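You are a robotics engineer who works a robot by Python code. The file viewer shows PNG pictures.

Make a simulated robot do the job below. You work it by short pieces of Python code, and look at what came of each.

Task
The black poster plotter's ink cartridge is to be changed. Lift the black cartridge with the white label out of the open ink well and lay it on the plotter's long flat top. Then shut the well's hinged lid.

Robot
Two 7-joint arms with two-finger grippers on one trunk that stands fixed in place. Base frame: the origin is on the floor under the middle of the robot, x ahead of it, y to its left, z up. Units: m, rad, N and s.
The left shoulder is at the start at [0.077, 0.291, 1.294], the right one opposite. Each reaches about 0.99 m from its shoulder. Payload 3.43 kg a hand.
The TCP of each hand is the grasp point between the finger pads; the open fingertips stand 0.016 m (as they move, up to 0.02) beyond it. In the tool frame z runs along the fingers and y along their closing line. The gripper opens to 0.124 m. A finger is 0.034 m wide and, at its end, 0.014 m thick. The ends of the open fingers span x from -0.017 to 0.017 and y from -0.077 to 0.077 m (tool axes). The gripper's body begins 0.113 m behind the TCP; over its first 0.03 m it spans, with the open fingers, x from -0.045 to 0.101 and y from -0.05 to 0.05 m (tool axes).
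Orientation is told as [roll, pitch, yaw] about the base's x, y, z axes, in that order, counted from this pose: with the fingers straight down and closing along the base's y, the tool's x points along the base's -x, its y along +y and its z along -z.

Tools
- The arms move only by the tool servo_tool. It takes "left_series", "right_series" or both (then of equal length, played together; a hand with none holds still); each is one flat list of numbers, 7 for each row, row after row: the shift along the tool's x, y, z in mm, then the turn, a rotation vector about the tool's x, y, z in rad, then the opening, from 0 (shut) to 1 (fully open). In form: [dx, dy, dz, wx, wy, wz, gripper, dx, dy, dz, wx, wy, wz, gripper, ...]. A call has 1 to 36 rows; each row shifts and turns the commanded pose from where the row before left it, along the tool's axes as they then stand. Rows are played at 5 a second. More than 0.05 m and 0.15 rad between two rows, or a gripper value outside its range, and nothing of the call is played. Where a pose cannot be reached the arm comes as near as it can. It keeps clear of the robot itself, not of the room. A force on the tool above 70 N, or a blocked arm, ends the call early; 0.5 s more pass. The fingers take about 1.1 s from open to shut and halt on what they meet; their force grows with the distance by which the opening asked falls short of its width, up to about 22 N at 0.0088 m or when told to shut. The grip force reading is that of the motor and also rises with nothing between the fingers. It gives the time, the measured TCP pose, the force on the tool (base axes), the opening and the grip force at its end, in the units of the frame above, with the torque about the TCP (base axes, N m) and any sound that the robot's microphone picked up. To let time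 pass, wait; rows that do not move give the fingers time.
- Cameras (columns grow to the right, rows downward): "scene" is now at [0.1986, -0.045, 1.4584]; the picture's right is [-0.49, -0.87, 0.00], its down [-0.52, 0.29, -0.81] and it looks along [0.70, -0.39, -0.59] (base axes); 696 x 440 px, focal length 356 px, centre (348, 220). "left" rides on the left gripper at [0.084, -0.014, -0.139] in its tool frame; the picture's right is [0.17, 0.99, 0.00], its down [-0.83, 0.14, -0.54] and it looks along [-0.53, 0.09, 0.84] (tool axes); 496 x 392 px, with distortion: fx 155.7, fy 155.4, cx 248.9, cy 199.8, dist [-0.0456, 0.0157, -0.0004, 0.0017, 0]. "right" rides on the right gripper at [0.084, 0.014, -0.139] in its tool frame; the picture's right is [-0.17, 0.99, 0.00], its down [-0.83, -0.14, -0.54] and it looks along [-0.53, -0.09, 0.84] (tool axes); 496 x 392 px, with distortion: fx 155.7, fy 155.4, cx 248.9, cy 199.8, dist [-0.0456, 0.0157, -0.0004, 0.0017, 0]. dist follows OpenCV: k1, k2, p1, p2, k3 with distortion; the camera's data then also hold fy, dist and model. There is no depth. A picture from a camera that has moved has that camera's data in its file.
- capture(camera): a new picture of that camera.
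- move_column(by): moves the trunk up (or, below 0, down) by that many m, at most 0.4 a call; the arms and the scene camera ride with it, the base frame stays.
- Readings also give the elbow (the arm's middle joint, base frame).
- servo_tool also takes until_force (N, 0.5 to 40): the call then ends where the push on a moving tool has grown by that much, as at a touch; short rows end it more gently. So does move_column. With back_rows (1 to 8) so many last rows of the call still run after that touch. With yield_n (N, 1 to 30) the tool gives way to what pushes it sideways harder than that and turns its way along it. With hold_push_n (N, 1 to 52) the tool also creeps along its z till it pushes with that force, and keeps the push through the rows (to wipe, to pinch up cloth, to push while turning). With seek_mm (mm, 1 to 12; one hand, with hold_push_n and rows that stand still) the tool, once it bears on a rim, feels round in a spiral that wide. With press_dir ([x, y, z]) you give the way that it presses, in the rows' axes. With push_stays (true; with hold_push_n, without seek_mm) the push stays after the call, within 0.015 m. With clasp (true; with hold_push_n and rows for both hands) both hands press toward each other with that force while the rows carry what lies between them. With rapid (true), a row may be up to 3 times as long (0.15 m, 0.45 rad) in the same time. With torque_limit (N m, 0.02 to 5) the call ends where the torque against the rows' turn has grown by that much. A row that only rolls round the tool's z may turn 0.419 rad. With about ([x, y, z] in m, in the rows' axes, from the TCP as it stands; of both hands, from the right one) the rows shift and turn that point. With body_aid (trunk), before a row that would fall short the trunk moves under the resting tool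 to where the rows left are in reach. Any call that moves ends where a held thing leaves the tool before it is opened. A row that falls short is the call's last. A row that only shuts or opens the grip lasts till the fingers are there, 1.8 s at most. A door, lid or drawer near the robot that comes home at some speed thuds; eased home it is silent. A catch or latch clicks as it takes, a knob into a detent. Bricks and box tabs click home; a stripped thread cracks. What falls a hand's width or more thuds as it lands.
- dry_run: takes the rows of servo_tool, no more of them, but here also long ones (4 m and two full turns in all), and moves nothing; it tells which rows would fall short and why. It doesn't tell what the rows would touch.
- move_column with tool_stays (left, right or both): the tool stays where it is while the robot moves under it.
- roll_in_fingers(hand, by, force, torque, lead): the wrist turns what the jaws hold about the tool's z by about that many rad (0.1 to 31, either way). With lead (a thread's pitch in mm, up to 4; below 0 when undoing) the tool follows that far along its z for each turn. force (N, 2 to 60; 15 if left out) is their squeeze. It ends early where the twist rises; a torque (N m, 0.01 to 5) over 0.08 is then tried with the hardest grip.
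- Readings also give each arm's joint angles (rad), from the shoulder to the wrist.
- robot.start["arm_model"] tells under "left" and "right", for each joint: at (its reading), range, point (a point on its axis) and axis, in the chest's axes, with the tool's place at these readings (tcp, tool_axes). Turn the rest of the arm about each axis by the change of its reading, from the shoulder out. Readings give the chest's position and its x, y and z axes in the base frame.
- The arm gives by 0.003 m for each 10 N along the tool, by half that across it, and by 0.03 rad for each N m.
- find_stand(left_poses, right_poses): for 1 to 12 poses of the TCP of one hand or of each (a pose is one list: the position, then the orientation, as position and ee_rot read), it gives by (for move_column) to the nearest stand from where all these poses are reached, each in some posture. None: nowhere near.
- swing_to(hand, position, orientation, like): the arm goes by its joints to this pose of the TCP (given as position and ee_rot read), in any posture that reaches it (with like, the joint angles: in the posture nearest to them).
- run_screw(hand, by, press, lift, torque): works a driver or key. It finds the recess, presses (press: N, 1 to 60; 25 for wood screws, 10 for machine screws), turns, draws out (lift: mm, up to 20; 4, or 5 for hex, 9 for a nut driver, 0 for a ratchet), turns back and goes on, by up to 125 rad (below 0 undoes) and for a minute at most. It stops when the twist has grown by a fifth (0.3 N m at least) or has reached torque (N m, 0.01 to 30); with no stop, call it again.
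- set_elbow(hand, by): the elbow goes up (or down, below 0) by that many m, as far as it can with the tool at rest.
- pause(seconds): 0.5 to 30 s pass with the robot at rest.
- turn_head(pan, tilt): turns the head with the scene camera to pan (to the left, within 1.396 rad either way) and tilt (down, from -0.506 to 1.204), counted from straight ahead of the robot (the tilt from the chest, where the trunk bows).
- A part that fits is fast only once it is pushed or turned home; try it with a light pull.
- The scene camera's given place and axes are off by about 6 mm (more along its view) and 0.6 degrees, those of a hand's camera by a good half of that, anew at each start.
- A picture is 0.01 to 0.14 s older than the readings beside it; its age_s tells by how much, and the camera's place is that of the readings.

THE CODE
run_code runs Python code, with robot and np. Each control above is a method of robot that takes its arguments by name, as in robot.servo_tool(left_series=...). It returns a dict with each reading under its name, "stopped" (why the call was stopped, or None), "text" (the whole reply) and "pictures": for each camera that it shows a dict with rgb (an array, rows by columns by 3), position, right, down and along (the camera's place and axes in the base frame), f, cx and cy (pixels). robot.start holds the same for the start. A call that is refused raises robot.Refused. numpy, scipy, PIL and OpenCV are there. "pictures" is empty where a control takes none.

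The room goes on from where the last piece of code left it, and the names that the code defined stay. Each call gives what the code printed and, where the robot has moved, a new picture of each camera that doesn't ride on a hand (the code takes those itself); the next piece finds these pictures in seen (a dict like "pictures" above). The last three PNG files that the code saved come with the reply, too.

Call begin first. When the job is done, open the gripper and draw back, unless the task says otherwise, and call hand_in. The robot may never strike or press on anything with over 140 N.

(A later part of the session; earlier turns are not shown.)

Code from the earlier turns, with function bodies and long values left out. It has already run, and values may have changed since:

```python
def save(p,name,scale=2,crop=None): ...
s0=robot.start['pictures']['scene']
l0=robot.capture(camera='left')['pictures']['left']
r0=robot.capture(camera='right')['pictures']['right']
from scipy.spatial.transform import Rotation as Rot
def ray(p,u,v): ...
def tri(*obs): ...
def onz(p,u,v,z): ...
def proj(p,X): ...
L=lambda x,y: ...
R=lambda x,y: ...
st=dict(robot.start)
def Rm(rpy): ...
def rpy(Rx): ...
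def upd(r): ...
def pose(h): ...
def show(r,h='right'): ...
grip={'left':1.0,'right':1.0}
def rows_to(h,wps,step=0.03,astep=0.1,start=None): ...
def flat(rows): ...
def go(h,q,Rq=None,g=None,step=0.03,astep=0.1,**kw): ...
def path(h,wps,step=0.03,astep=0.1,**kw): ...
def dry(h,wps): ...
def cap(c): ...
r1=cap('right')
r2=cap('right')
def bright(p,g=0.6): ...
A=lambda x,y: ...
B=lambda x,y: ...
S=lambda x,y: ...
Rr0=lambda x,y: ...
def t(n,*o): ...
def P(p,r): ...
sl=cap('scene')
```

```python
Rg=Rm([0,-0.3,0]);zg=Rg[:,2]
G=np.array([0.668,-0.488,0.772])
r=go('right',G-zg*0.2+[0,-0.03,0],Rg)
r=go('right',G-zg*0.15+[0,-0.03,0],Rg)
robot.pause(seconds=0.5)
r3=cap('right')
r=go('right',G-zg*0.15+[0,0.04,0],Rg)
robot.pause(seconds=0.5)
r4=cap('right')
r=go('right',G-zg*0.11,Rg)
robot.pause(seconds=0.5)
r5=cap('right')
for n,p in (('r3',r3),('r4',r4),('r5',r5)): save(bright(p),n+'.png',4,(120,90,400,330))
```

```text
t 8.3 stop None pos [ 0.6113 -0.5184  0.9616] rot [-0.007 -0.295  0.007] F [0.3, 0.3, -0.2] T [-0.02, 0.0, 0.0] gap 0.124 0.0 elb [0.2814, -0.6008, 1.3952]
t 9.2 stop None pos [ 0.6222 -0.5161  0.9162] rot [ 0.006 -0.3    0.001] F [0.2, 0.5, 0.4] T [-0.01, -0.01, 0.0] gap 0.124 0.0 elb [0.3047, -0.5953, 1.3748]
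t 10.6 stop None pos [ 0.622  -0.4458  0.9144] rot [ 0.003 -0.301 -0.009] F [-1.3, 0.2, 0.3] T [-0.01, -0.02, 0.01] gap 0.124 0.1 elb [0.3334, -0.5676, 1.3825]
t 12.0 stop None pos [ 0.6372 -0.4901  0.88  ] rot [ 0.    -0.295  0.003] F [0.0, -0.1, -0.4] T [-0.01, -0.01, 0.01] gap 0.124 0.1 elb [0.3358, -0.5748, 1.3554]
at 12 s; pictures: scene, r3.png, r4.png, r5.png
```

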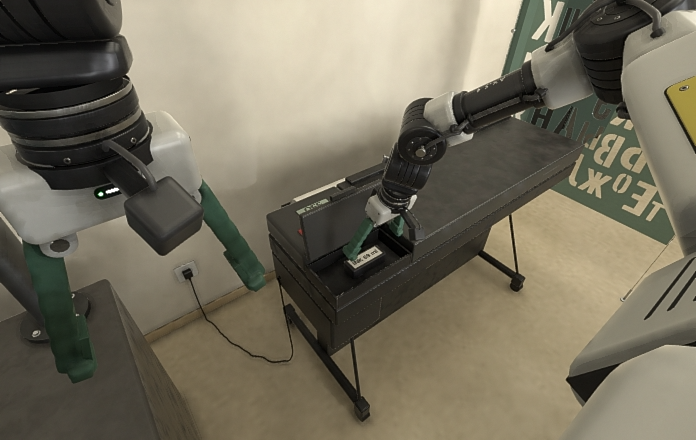

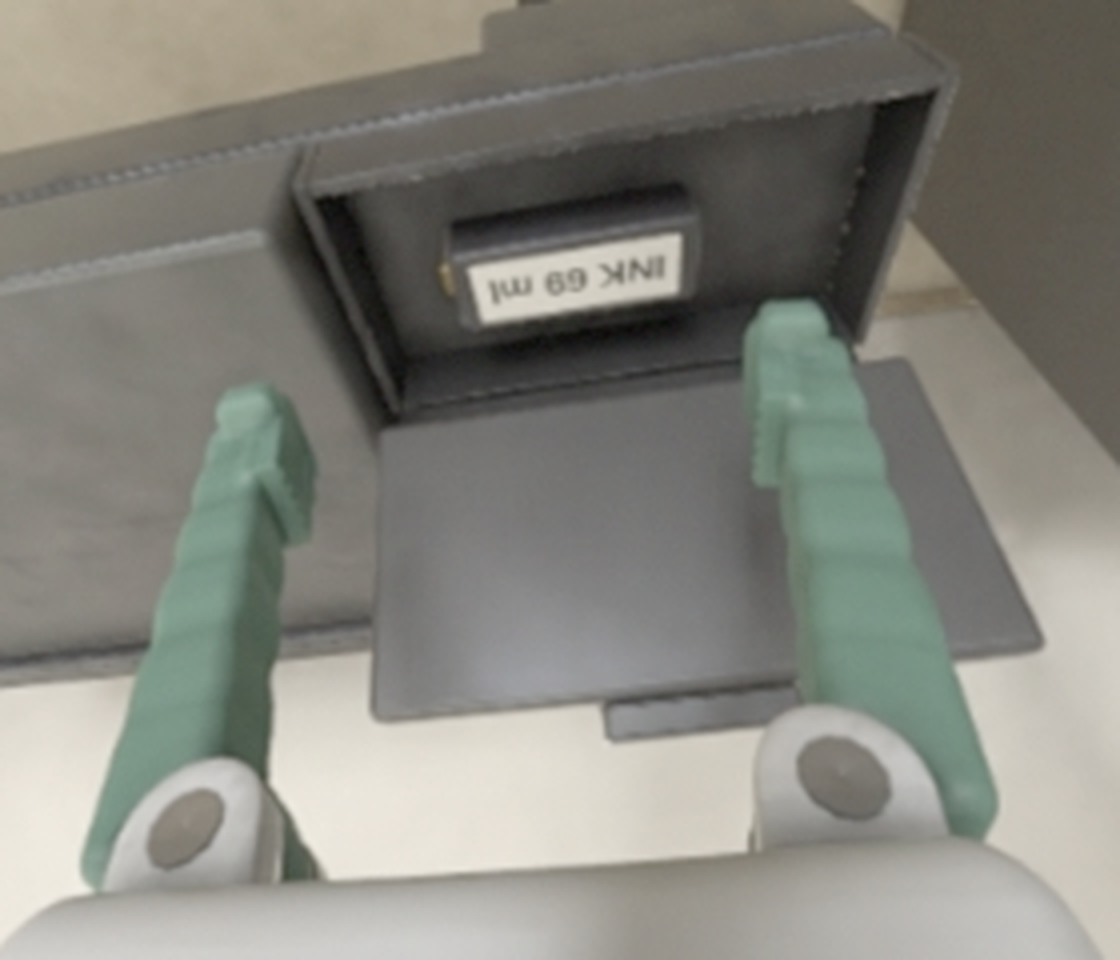

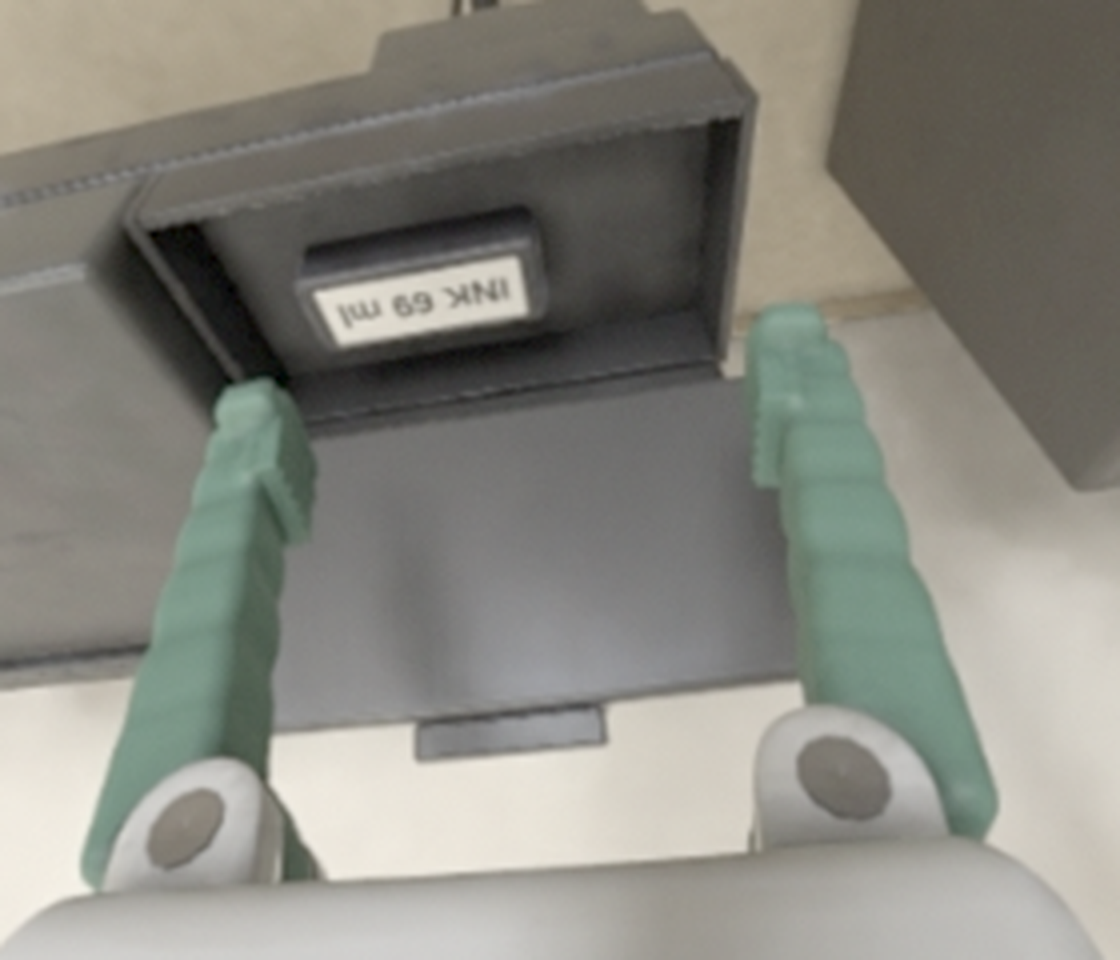

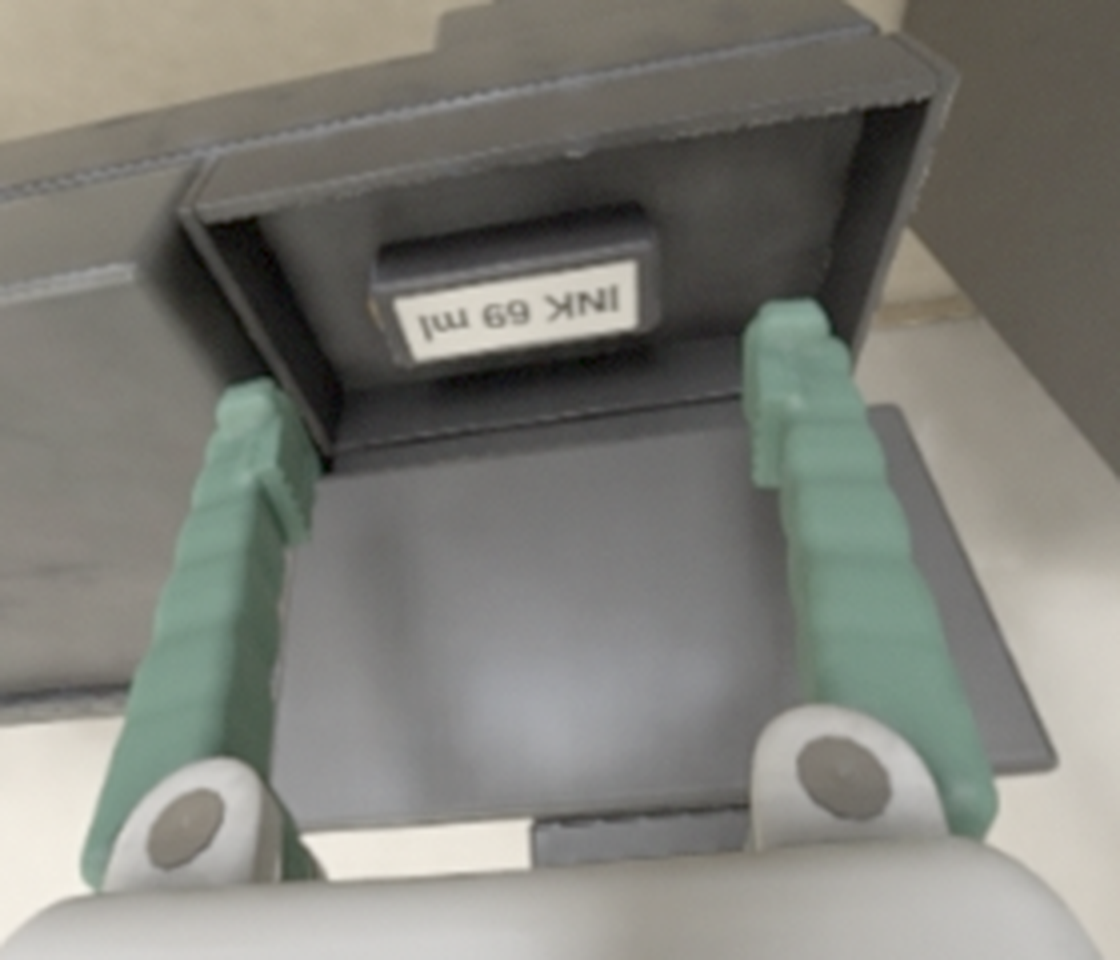

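```python
mk=lambda p:(lambda x,y:(p,120+x/4-.5,90+y/4-.5))
C,D,E=mk(r3),mk(r4),mk(r5)
t=lambda n,*o:print(n,tri(*o))
t('label near right',A(329,372),B(254,337),Rr0(397,390),C(466,267),D(313,291),E(392,299))
t('label near left',A(585,331),B(525,294),Rr0(629,358),C(683,232),D(520,255),E(637,259))
t('label far right',A(354,452),B(262,425),Rr0(407,456),C(482,326),D(339,349),E(415,364))
t('label far left',A(599,412),B(524,385),Rr0(632,424),C(681,293),D(528,317),E(637,329))
t('cart near right',C(451,254),D(298,280),E(372,286))
t('cart near left',C(699,213),D(538,237),E(657,238))
t('cart near right bot',C(451,225),D(305,249),E(381,247))
t('cart near left bot',C(686,184),D(527,207),E(641,202))
t('cart far left',C(695,298),D(545,320),E(655,332))
t('well near left outer',A(835,155),B(835,100),C(958,72),D(757,97),E(958,72))
t('well near right outer',C(295,187),D(125,222),E(180,211))
t('well far left',C(862,342),D(724,360))
t('well far right',C(400,412),E(330,455))
t('lid top left',A(955,772),B(1085,735),C(1044,645),E(1057,764))
t('lid top right',B(155,852),Rr0(305,857),C(374,718))
t('lid bot left',A(865,485),B(838,452),C(906,358),E(898,405))
t('lid bot right',B(125,552),Rr0(295,567),C(382,432))
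t('top corner',A(85,305),B(45,258),Rr0(220,355),C(264,236),D(85,267),E(133,267))
t('handle right top',C(609,741),D(417,760))
t('handle right base',C(604,706),D(416,724),E(533,823))
for n,X in (('tip+',[0.0,0.062,0.016]),('tip-',[0.0,-0.062,0.016])):
    p,Rr=pose('right');print(n,(proj(r5,p+Rr@X)+.5-[120,90])*4)
```

```text
label near right (array([ 0.6507, -0.5355,  0.792 ]), [0.0006, 0.0011, 0.0009, 0.0024, 0.0014, 0.0012])
label near left (array([ 0.6516, -0.4427,  0.7908]), [0.0014, 0.0016, 0.0015, 0.0026, 0.0009, 0.0014])
label far right (array([ 0.6823, -0.5353,  0.7944]), [0.0009, 0.0007, 0.0005, 0.0017, 0.0011, 0.0009])
label far left (array([ 0.6819, -0.4434,  0.7944]), [0.0019, 0.0004, 0.002, 0.0021, 0.0011, 0.0016])
cart near right (array([ 0.6534, -0.5453,  0.7777]), [0.0005, 0.0006, 0.001])
cart near left (array([ 0.6559, -0.4336,  0.774 ]), [0.0006, 0.0001, 0.0007])
cart near right bot (array([ 0.6526, -0.5451,  0.7531]), [0.0005, 0.0004, 0.0007])
cart near left bot (array([ 0.6489, -0.4366,  0.7592]), [0.0002, 0.0001, 0.0003])
cart far left (array([ 0.6924, -0.4364,  0.7868]), [0.0006, 0.0003, 0.0005])
well near left outer (array([ 0.603 , -0.3509,  0.7953]), [0.0015, 0.0013, 0.0015, 0.0007, 0.0013])
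well near right outer (array([ 0.6057, -0.5957,  0.7881]), [0.0002, 0.0004, 0.0004])
well far left (array([ 0.7361, -0.349 ,  0.7882]), [0.0004, 0.0004])
well far right (array([ 0.7263, -0.5892,  0.799 ]), [0.0003, 0.0003])
lid top left (array([ 0.7255, -0.3551,  0.9522]), [0.0018, 0.0002, 0.0019, 0.001])
lid top right (array([ 0.7241, -0.5877,  0.952 ]), [0.0008, 0.0005, 0.0002])
lid bot left (array([ 0.7047, -0.3542,  0.8332]), [0.0003, 0.0014, 0.0022, 0.0008])
lid bot right (array([ 0.7031, -0.588 ,  0.8318]), [0.0013, 0.002, 0.0007])
top corner (array([ 0.6041, -0.5983,  0.8212]), [0.0025, 0.0008, 0.001, 0.0025, 0.0008, 0.0014])
handle right top (array([ 0.7419, -0.5056,  0.9629]), [0.0, 0.0])
handle right base (array([ 0.7354, -0.5048,  0.9529]), [0.0009, 0.0009, 0.0012])
tip+ [740.36727644 367.79416461]
tip- [307.10745554 431.86305188]
at 12 s; pictures: none, as the robot has not moved
```

```python
cmd={}
def path(h,wps,step=0.03,astep=0.1,**kw):
    s=cmd.get(h)
    rows=rows_to(h,wps,step,astep,start=s)
    for i in range(0,len(rows),36):
        r=upd(robot.servo_tool(**{h+'_series':flat(rows[i:i+36])},**kw))
        if r['stopped']: break
    grip[h]=rows[-1][6]
    Rl=(s or pose(h))[1]
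    for w in wps:
        if w[1] is not None: Rl=w[1]
    cmd[h]=(np.array(wps[-1][0],float),Rl)
    if r['stopped'] or np.linalg.norm(pose(h)[0]-cmd[h][0])>0.004: cmd[h]=None;print('cmd reset')
    show(r,h);return r
cmd['right']=(np.array([0.6372,-0.4901,0.88]),Rm([0,-0.295,0.003]))
G=np.array([0.666,-0.4895,0.78])
r=go('right',G-zg*0.04,Rg,step=0.015)
robot.pause(seconds=0.5)
r6=cap('right');save(bright(r6),'r6.png',4,(120,90,400,330))
s=cap('scene');save(bright(s),'s.png',6,(290,170,450,320))
```

```text
t 13.9 stop None pos [ 0.6545 -0.4892  0.8181] rot [-0.006 -0.299  0.004] F [0.5, -0.7, -0.1] T [-0.01, 0.02, 0.0] gap 0.124 0.0 elb [0.361, -0.5533, 1.3147]
at 14 s; pictures: scene, r6.png, s.png
```

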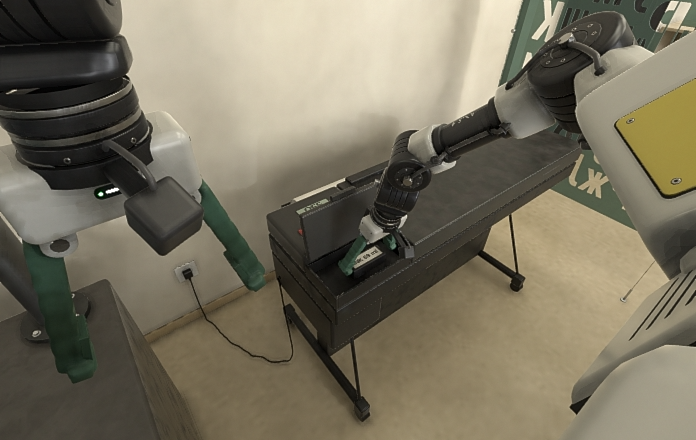

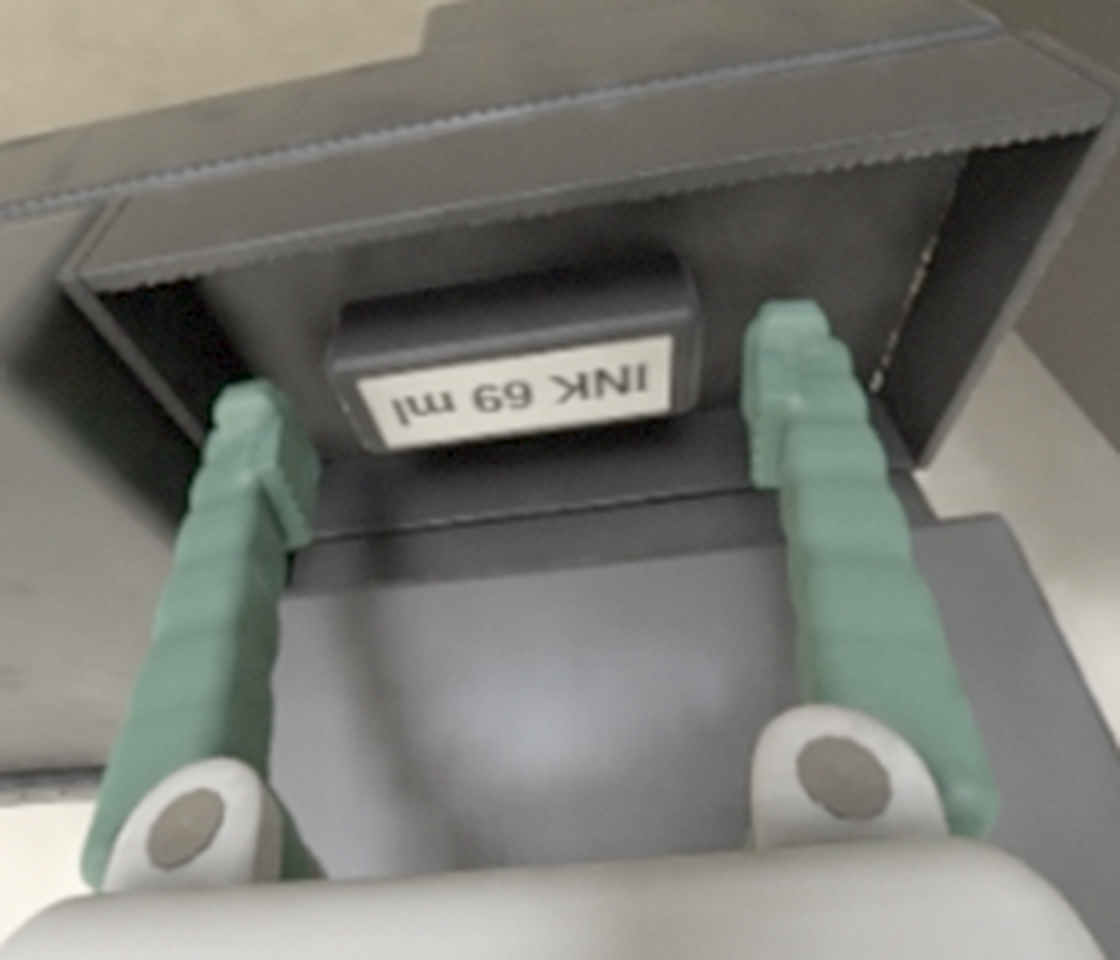

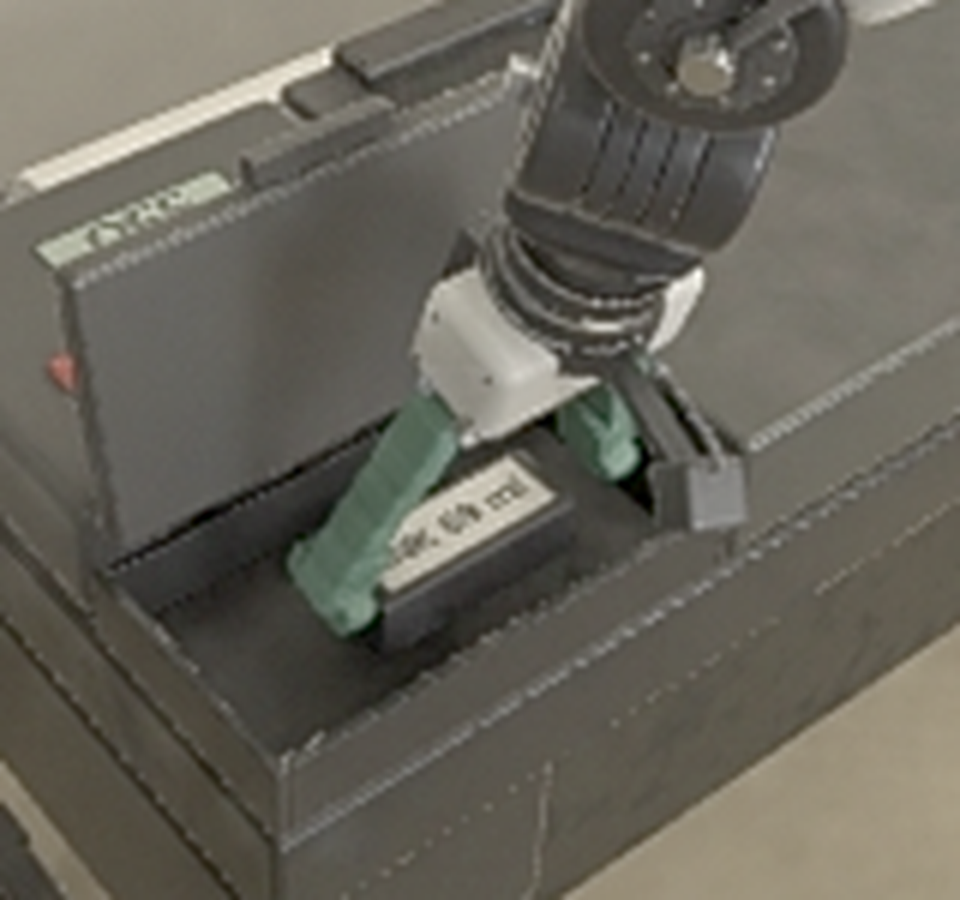

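```python
G=np.array([0.666,-0.4905,0.781])
r=go('right',G,Rg,step=0.005,until_force=4)
robot.pause(seconds=0.5)
r7=cap('right');save(bright(r7),'r7.png',4,(120,90,400,330))
s=cap('scene');save(bright(s),'s.png',6,(290,170,450,320))
```

```text
t 16.3 stop None pos [ 0.6657 -0.4911  0.7819] rot [ 0.002 -0.305  0.002] F [-0.2, 0.7, 0.4] T [0.05, -0.02, 0.01] gap 0.124 0.1 elb [0.3735, -0.5382, 1.283]
at 17 s; pictures: scene, r7.png, s.png
```

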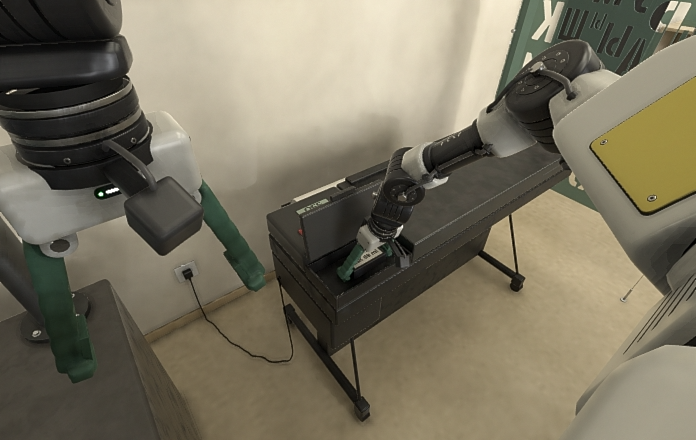

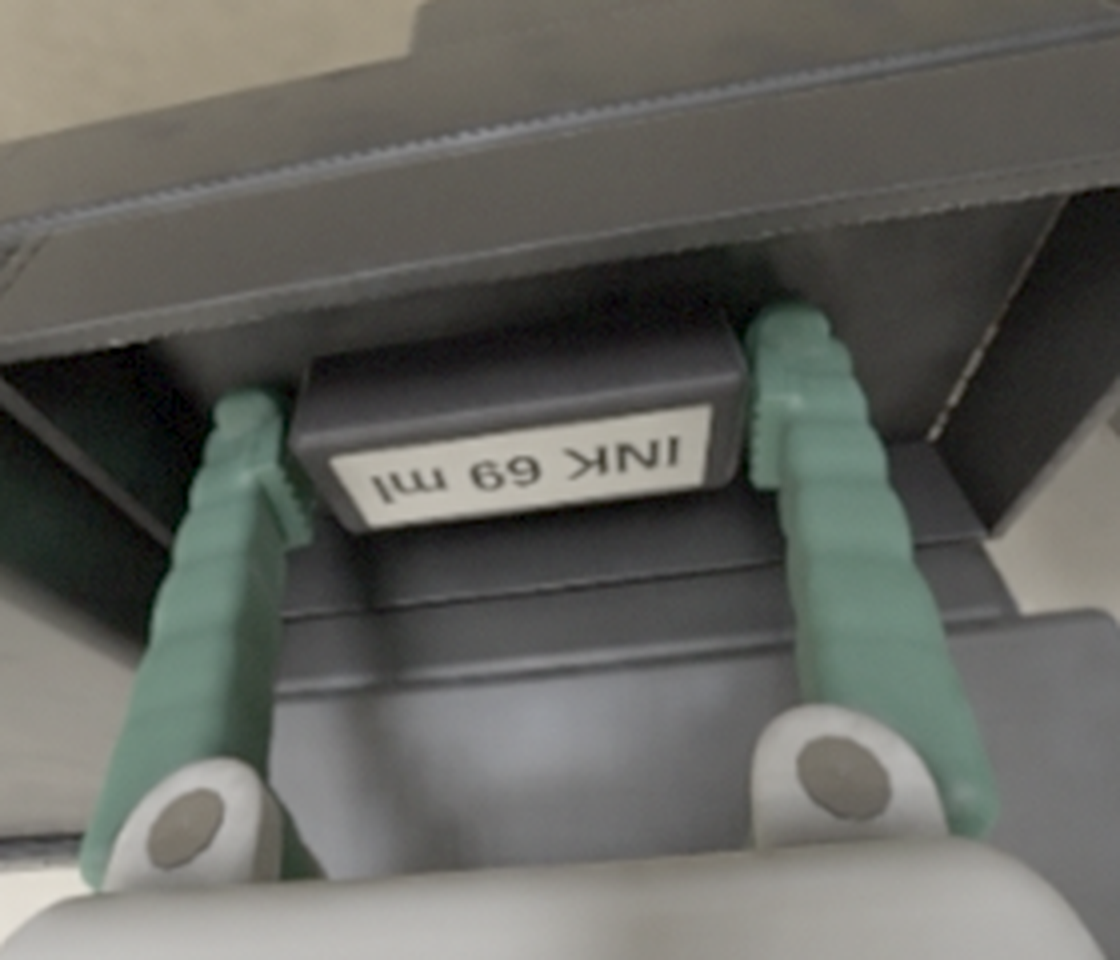

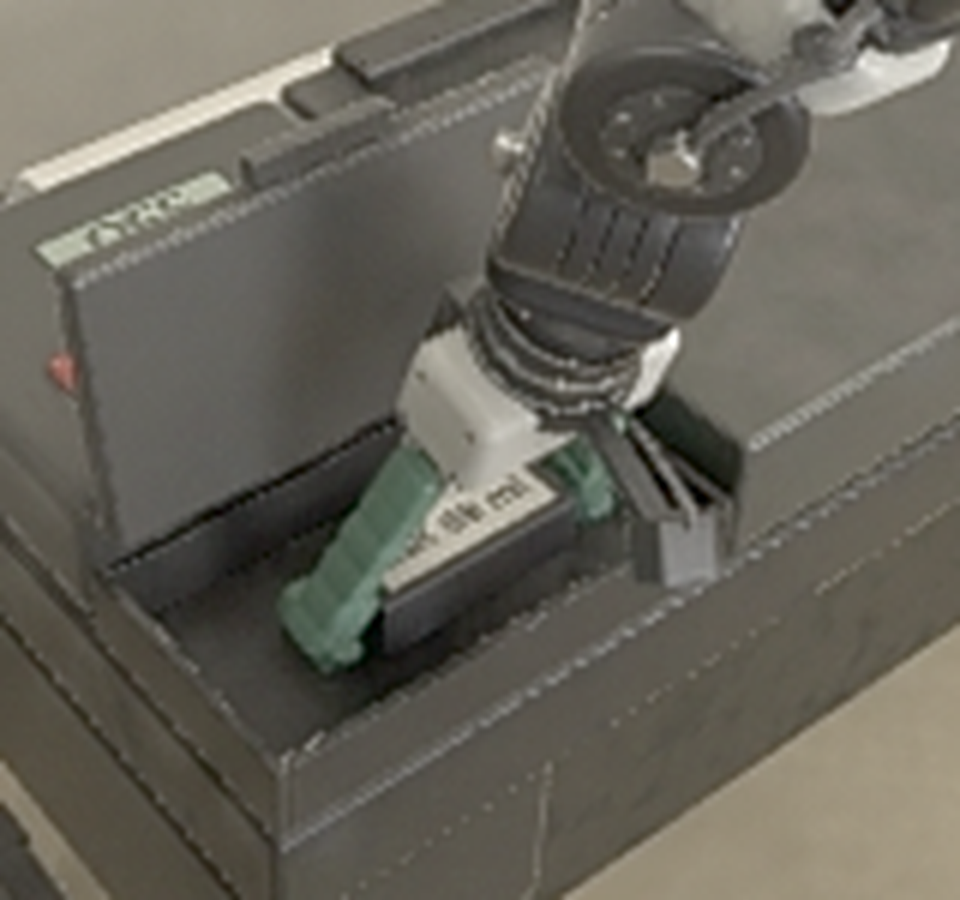

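```python
G=G+[0,0,0.0015]
r=go('right',G,Rg)
r=path('right',[(G,Rg,0.93),(G,Rg,0.88),(G,Rg,0.7),(G,Rg,0.0),(G,Rg,0.0)])
r=upd(robot.pause(seconds=0.6));show(r)
Gm=pose('right')[0]
r=go('right',G+[0,0,0.025],Rg,step=0.005,until_force=10)
r=upd(robot.pause(seconds=0.6));show(r)
r8=cap('right');save(bright(r8),'r7.png',4,(120,90,400,330))
s=cap('scene');save(bright(s),'s.png',6,(290,170,450,320))
```

```text
t 17.3 stop None pos [ 0.6653 -0.4918  0.7837] rot [ 0.002 -0.306  0.004] F [-0.9, -0.4, 0.4] T [0.03, 0.0, 0.0] gap 0.124 0.0 elb [0.3741, -0.5391, 1.2843]
t 18.7 stop None pos [ 0.665  -0.4914  0.7825] rot [-0.006 -0.306  0.002] F [0.2, 0.1, 2.7] T [-0.13, -0.03, 0.0] gap 0.122 21.3 elb [0.373, -0.5352, 1.2908]
t 19.3 stop None pos [ 0.665  -0.4914  0.7825] rot [-0.006 -0.306  0.004] F [1.5, -0.3, 1.7] T [-0.17, -0.01, 0.03] gap 0.122 21.1 elb [0.373, -0.5352, 1.2908]
t 20.8 stop None pos [ 0.6648 -0.4903  0.8067] rot [-0.002 -0.307 -0.002] F [-0.5, 0.1, -1.5] T [0.0, 0.02, -0.01] gap 0.122 21.1 elb [0.3705, -0.5454, 1.3019]
t 21.4 stop None pos [ 0.6649 -0.4902  0.8066] rot [-0.002 -0.307 -0.002] F [0.1, -0.6, -1.0] T [0.01, 0.02, -0.03] gap 0.122 21.5 elb [0.3705, -0.5454, 1.3019]
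at 21 s; pictures: scene, r7.png, s.png
```

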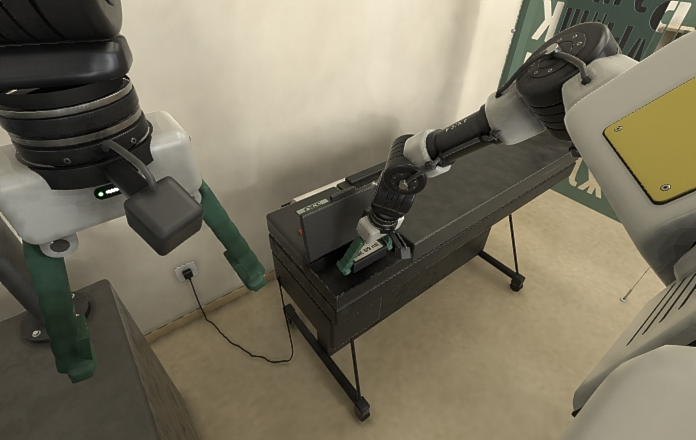

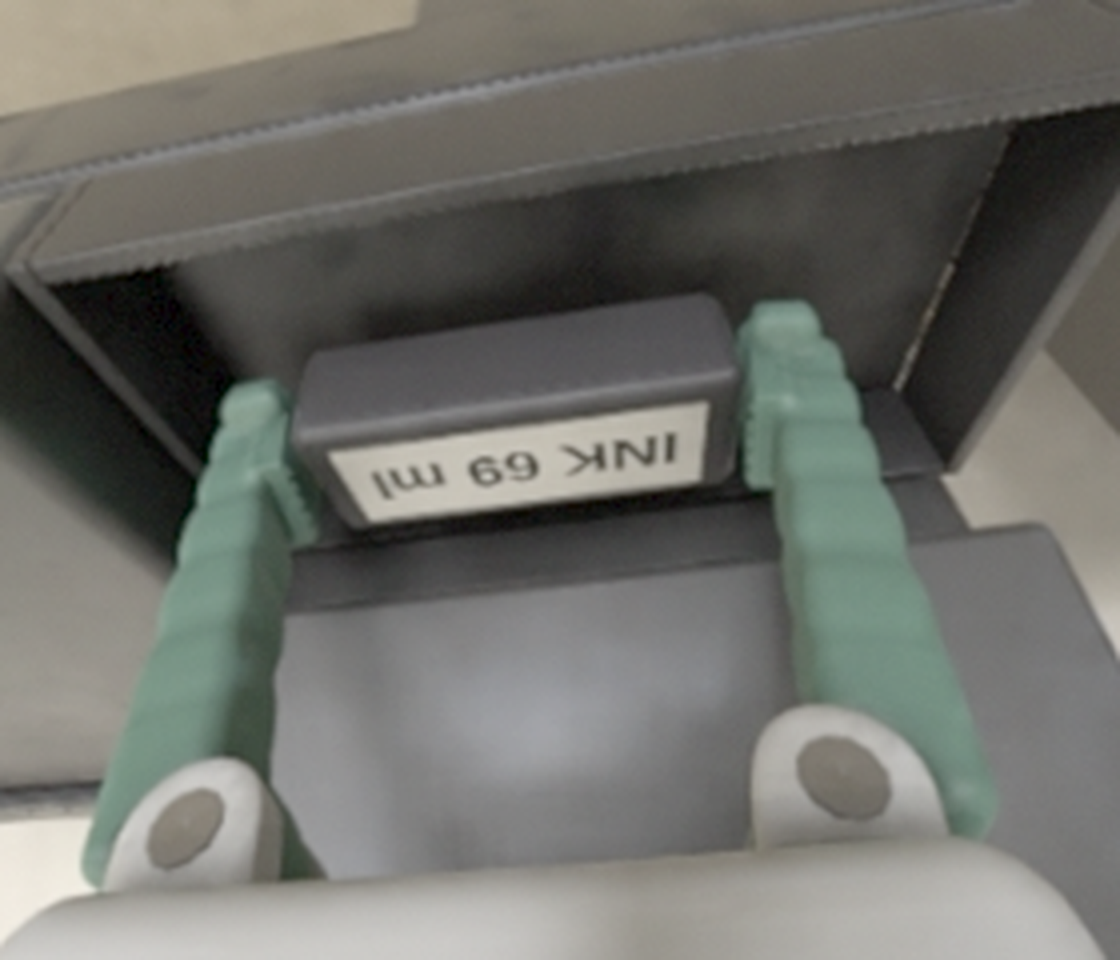

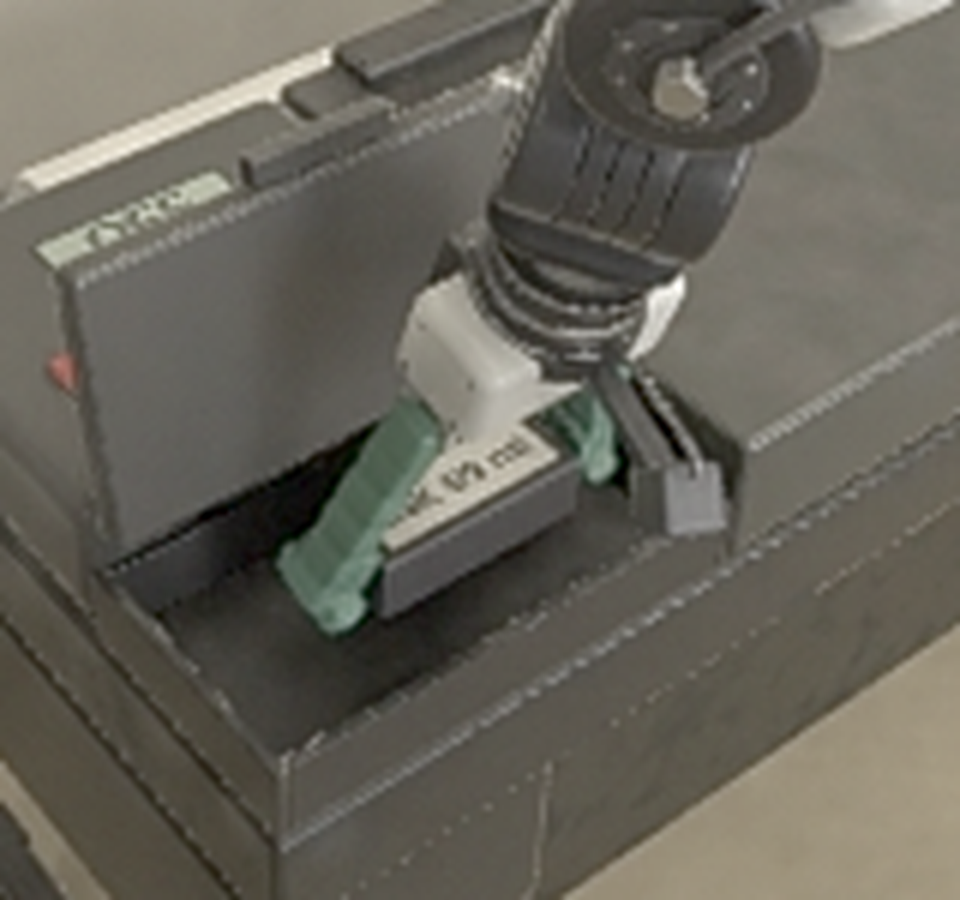

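```python
r=go('right',[0.655,-0.4905,0.90],Rg,step=0.012)
for q in ([0.72,-0.76],[0.70,-0.76],[0.69,-0.74]):
    dry('right',[([0.655,-0.62,0.90],Rg,None),(q+[0.90],Rg,None),(q+[0.835],Rg,None)])
```

```text
t 23.3 stop None pos [ 0.6532 -0.4896  0.9019] rot [-0.002 -0.307  0.   ] F [0.2, -0.8, -0.6] T [0.01, 0.02, 0.01] gap 0.122 21.7 elb [0.3394, -0.5673, 1.3631]
right hand would fall short: row 2, 3 (row 2: joint 1 at its end (1 is at the shoulder); short by 0.022 m and 0.0 rad; the last pose is in reach with the trunk moved by -0.1 m; with body_aid the robot looks for a place from which the rows are in reach)
right hand would fall short: row 2, 3 (row 2: joint 1 at its end (1 is at the shoulder); short by 0.006 m and 0.0 rad; the last pose is in reach with the trunk moved by -0.05 m; with body_aid the robot looks for a place from which the rows are in reach)
right hand would fall short: row 3 (row 3: joint 1 at its end (1 is at the shoulder); short by 0.022 m and 0.0 rad; another posture of the arm reaches the last pose; with body_aid the robot looks for a place from which the rows are in reach)
at 23 s; pictures: scene
```

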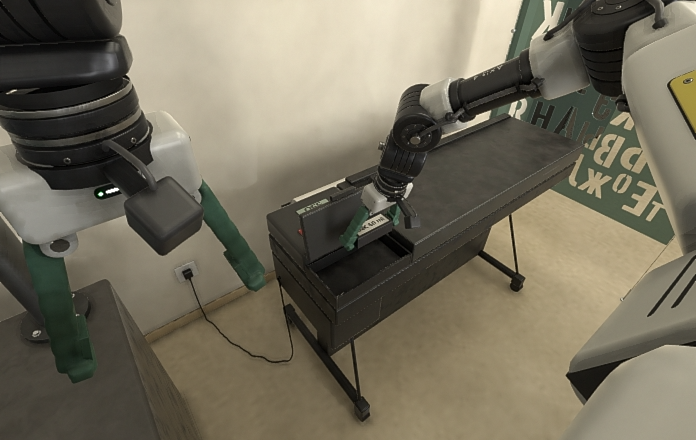

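```python
for q,yw in (([0.68,-0.70],0),([0.67,-0.71],0),([0.68,-0.72],-0.3),([0.69,-0.70],-0.3),([0.69,-0.72],-0.5),([0.67,-0.70],0)):
    Rq=Rm([0,-0.3,yw]);print(q,yw,end=' ')
    dry('right',[([0.655,-0.62,0.90],Rg,None),(q+[0.89],Rq,None),(q+[0.835],Rq,None)])
print(st['right_joint angles'],st['chest position'])
```

```text
[0.68, -0.7] 0 every row is in reach
[0.67, -0.71] 0 every row is in reach
[0.68, -0.72] -0.3 every row is in reach
[0.69, -0.7] -0.3 every row is in reach
[0.69, -0.72] -0.5 every row is in reach
[0.67, -0.7] 0 every row is in reach
[-0.73, 2.295, 0.637, 1.552, -0.679, 0.049, 2.281] [0.059, -0.0011, 1.3019]
at 23 s; pictures: scene
```

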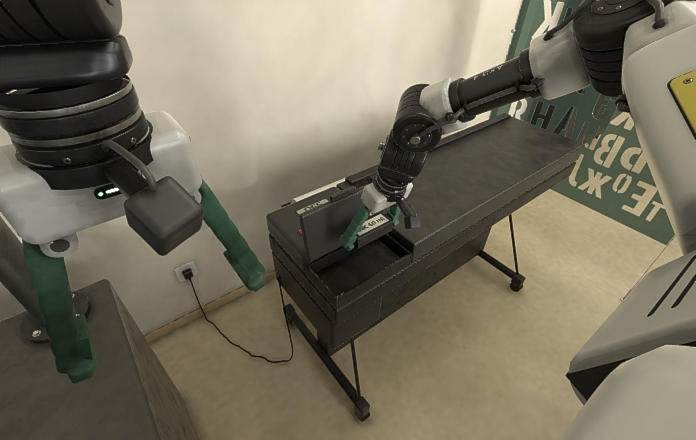

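```python
Rp=Rm([0,-0.3,-0.4])
r=path('right',[([0.655,-0.62,0.90],Rg,None),([0.688,-0.72,0.895],Rp,None)],step=0.02,astep=0.06)
r=go('right',[0.688,-0.72,0.865],Rp,step=0.01)
r=upd(robot.pause(seconds=0.5));show(r)
r=go('right',[0.688,-0.72,0.825],Rp,step=0.002,until_force=2.5)
r=upd(robot.pause(seconds=0.6));show(r)
r9=cap('right');save(bright(r9),'r7.png',4,(120,90,400,330))
s=cap('scene');save(bright(s),'s.png',6,(360,130,520,280))
```

```text
t 26.4 stop None pos [ 0.6852 -0.7203  0.8948] rot [-0.001 -0.311 -0.395] F [-0.2, 0.3, -1.6] T [0.0, -0.01, 0.03] gap 0.122 20.9 elb [0.3523, -0.563, 1.3037]
t 27.5 stop None pos [ 0.688  -0.7201  0.8681] rot [-0.002 -0.31  -0.399] F [-0.4, -0.2, -0.7] T [-0.03, -0.01, 0.01] gap 0.122 21.0 elb [0.3562, -0.5565, 1.2805]
t 28.0 stop None pos [ 0.6871 -0.7206  0.8669] rot [-0.002 -0.31  -0.399] F [-0.1, 0.5, -0.8] T [0.0, 0.0, 0.01] gap 0.122 21.0 elb [0.3572, -0.5534, 1.2817]
cmd reset
t 30.4 stop stopped in row 9 (right hand): the force on the tool changed by as much as was asked; the commanded pose now lies on the row's line, as far along as the tool got pos [ 0.6869 -0.721   0.8511] rot [-0.004 -0.31  -0.399] F [0.9, 0.8, 0.7] T [-0.07, 0.03, 0.01] gap 0.122 21.4 elb [0.3631, -0.5524, 1.271]
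t 30.9 stop None pos [ 0.6869 -0.7211  0.8511] rot [-0.005 -0.31  -0.399] F [0.6, 0.9, 0.9] T [-0.03, 0.01, 0.03] gap 0.122 20.7 elb [0.3631, -0.5524, 1.271]
at 31 s; pictures: scene, r7.png, s.png
```

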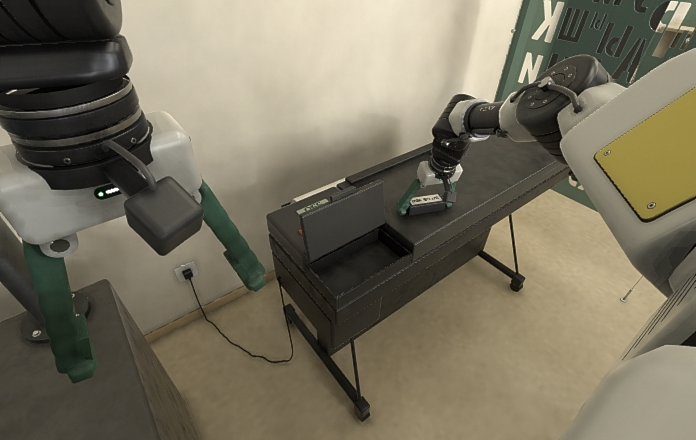

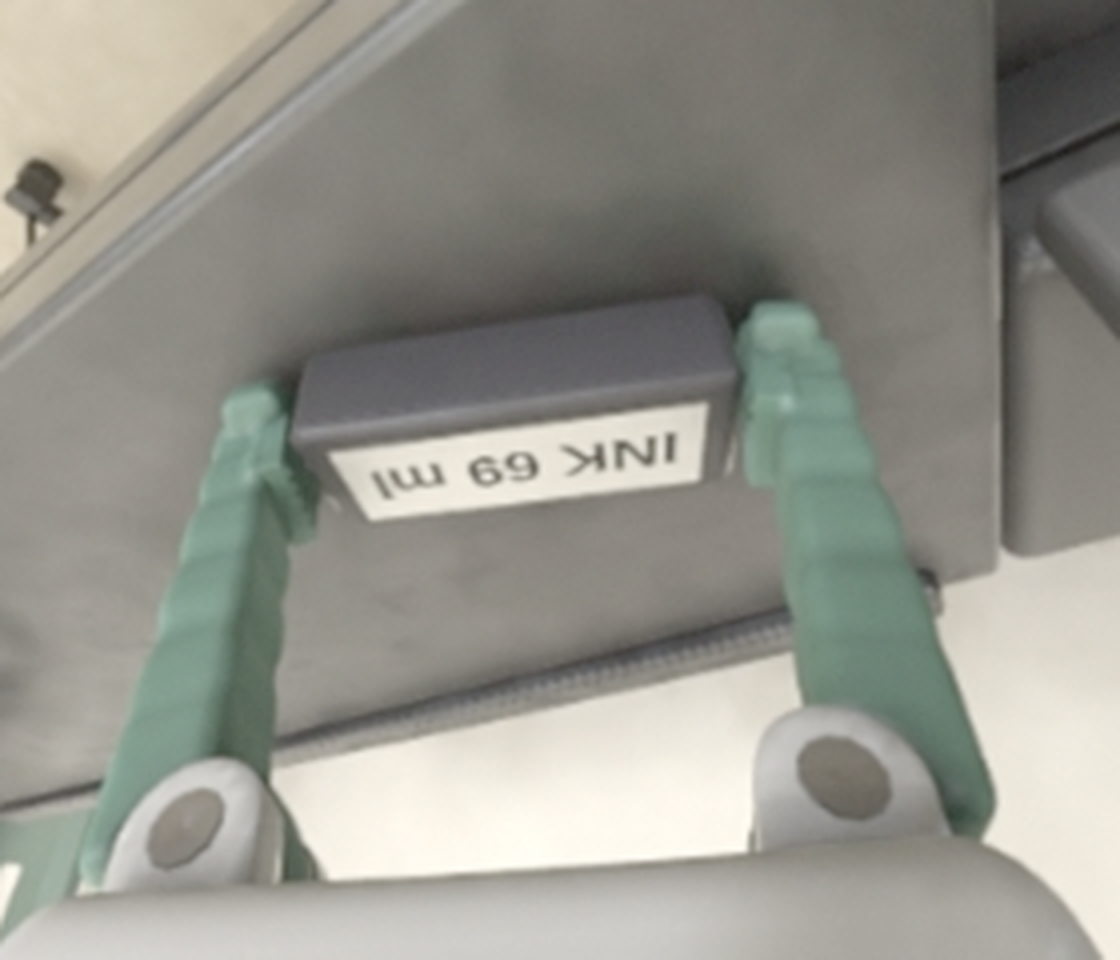

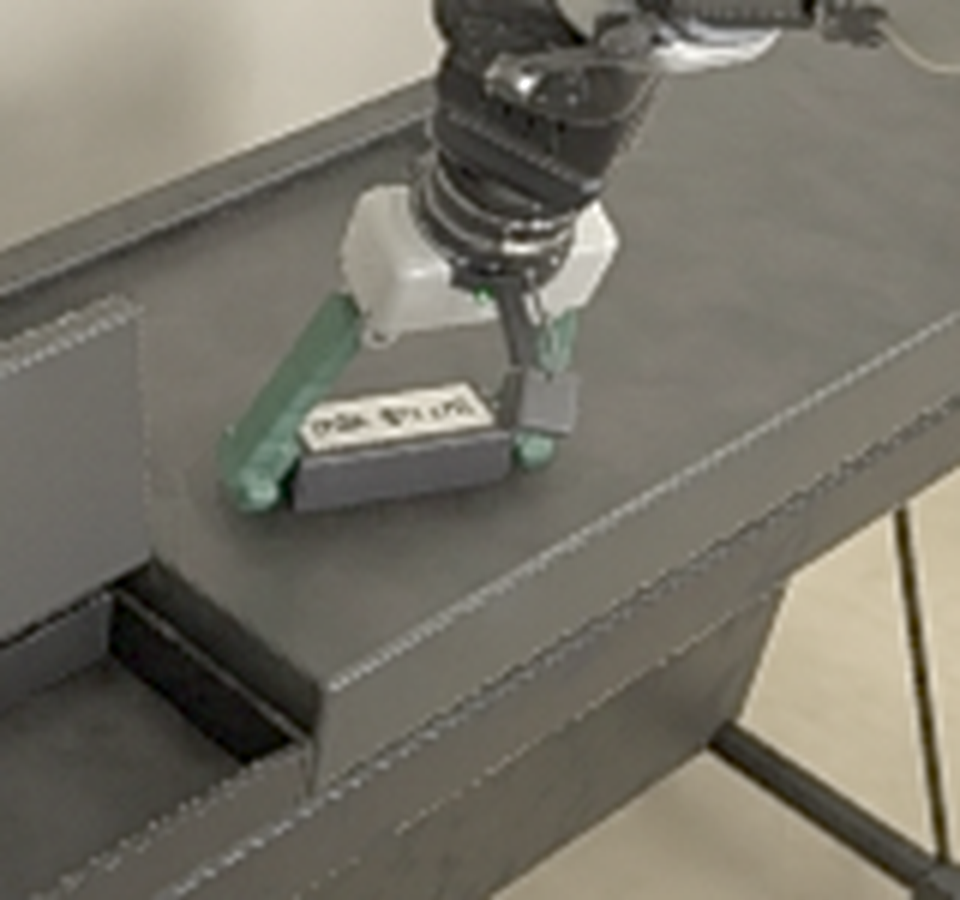

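```python
p,Rr=pose('right')
r=path('right',[(p,Rr,1.0)]*4)
r=upd(robot.pause(seconds=0.6));show(r)
r=go('right',p+[0,0,0.012],Rr,step=0.003)
ra=cap('right');save(bright(ra),'r7.png',3,(120,90,400,330))
```

```text
t 31.9 stop None pos [ 0.6869 -0.7211  0.8511] rot [-0.005 -0.31  -0.399] F [0.6, -0.1, -0.6] T [0.02, -0.01, -0.04] gap 0.1242 0.1 elb [0.3631, -0.5524, 1.271]
t 32.5 stop None pos [ 0.6868 -0.7212  0.8511] rot [-0.005 -0.31  -0.399] F [0.1, -0.5, 0.4] T [0.0, -0.01, 0.01] gap 0.1242 0.1 elb [0.3631, -0.5524, 1.271]
t 33.7 stop None pos [ 0.6867 -0.7195  0.8643] rot [-0.005 -0.31  -0.399] F [0.0, 0.0, 0.2] T [0.05, -0.02, 0.01] gap 0.1242 0.1 elb [0.3592, -0.5548, 1.2807]
at 34 s; pictures: scene, r7.png
```

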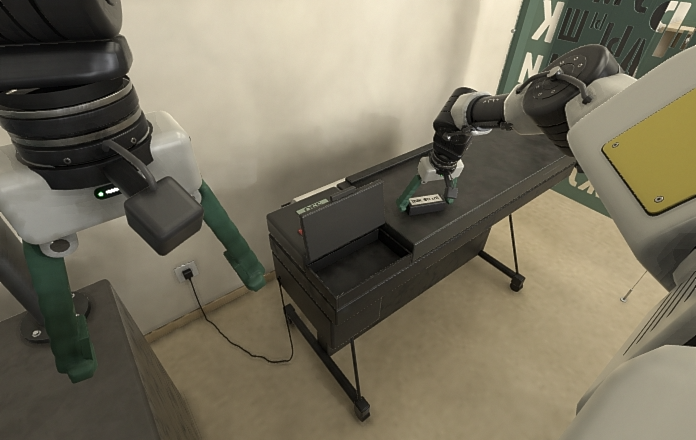

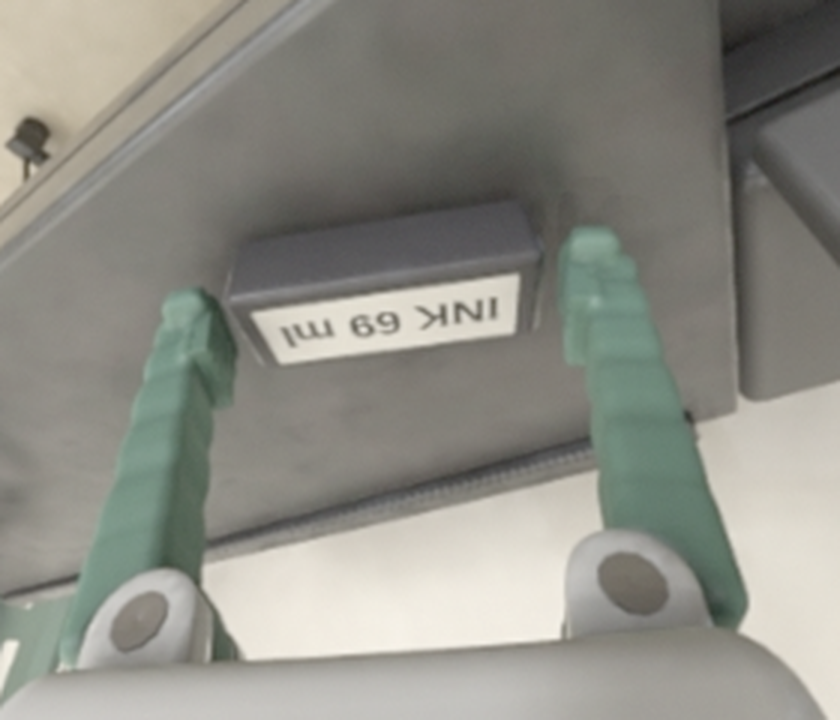

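```python
r=go('right',p+[0,0,0.05],Rr,step=0.008)
r=go('right',[0.67,-0.70,1.0],Rr,step=0.025)
Rv=Rm([0,0,1.45])
dry('right',[([0.68,-0.64,1.02],Rv,None),([0.72,-0.62,1.02],Rv,None)])
dry('right',[([0.68,-0.64,1.02],Rv,None),([0.70,-0.66,0.93],Rv,None)])
Rv2=Rot.from_euler('y',-0.3).as_matrix()@Rm([0,0,np.pi/2])
dry('right',[([0.68,-0.64,1.02],Rv2,None),([0.78,-0.64,1.0],Rv2,None),([0.76,-0.66,0.93],Rv2,None)])
```

```text
t 35.2 stop None pos [ 0.6878 -0.7204  0.9023] rot [-0.005 -0.31  -0.399] F [0.2, -0.6, 0.6] T [-0.01, -0.01, 0.01] gap 0.1242 0.1 elb [0.351, -0.5626, 1.3089]
t 36.7 stop None pos [ 0.6702 -0.7005  1.0006] rot [-0.003 -0.309 -0.4  ] F [0.2, -1.1, -1.2] T [-0.01, 0.0, 0.0] gap 0.1242 0.0 elb [0.3126, -0.5809, 1.3817]
right hand would fall short: row 4, 5 (row 4: joint 2 at its end (1 is at the shoulder); short by 0.006 m and 0.175 rad; another posture of the arm reaches the last pose; with body_aid the robot looks for a place from which the rows are in reach)
right hand would fall short: row 4, 5 (row 4: joint 2 at its end (1 is at the shoulder); short by 0.006 m and 0.175 rad; another posture of the arm reaches the last pose; with body_aid the robot looks for a place from which the rows are in reach)
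right hand would fall short: row 5 (row 5: joint 2 at its end (1 is at the shoulder); short by 0.008 m and 0.0 rad; another posture of the arm reaches the last pose; with body_aid the robot looks for a place from which the rows are in reach)
at 37 s; pictures: scene
```

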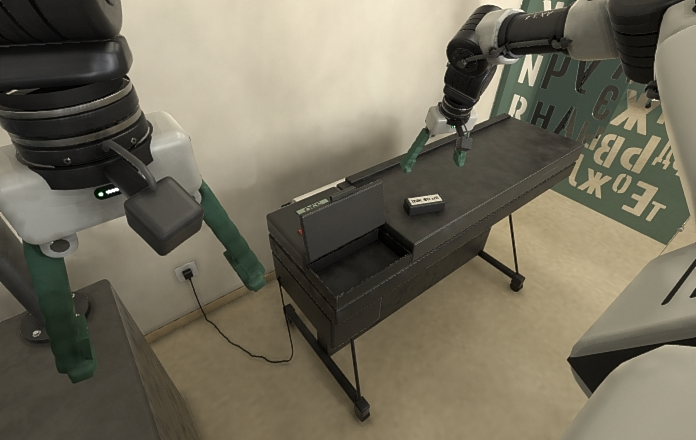

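```python
print(Rv2.round(2))
r=path('right',[([0.68,-0.66,1.03],Rv2,None),([0.76,-0.66,1.01],Rv2,None)],step=0.025,astep=0.1)
print(st['right_joint angles'])
robot.pause(seconds=0.5)
rb=cap('right');save(bright(rb),'rb.png',2.5)
r=go('right',[0.81,-0.64,1.02],Rv2)
robot.pause(seconds=0.5)
rc=cap('right');save(bright(rc),'rc.png',2.5)
print(st['right_joint angles'])
```

```text
[[-0.   -0.96  0.3 ]
 [-1.    0.    0.  ]
 [-0.   -0.3  -0.96]]
t 41.9 stop None pos [ 0.7616 -0.6591  1.0079] rot [-0.294 -0.009  1.573] F [0.5, 0.4, -0.8] T [0.03, 0.01, -0.02] gap 0.1242 0.0 elb [0.393, -0.5029, 1.3536]
[-0.805, 2.536, 0.213, 0.651, -0.323, 0.892, 0.712]
cmd reset
t 43.1 stop None pos [ 0.7723 -0.6568  1.0119] rot [-0.297 -0.006  1.572] F [-0.3, 0.2, 0.1] T [-0.02, -0.04, -0.03] gap 0.1242 0.1 elb [0.4039, -0.499, 1.3364]
   >> right hand out of reach, approached as far as the arm can: row 1 (row 1: joint 2 at its end (1 is at the shoulder); short by 0.016 m and 0.0 rad)
[-0.874, 2.562, 0.293, 0.531, -0.417, 0.932, 0.634]
at 44 s; pictures: scene, rb.png, rc.png
```

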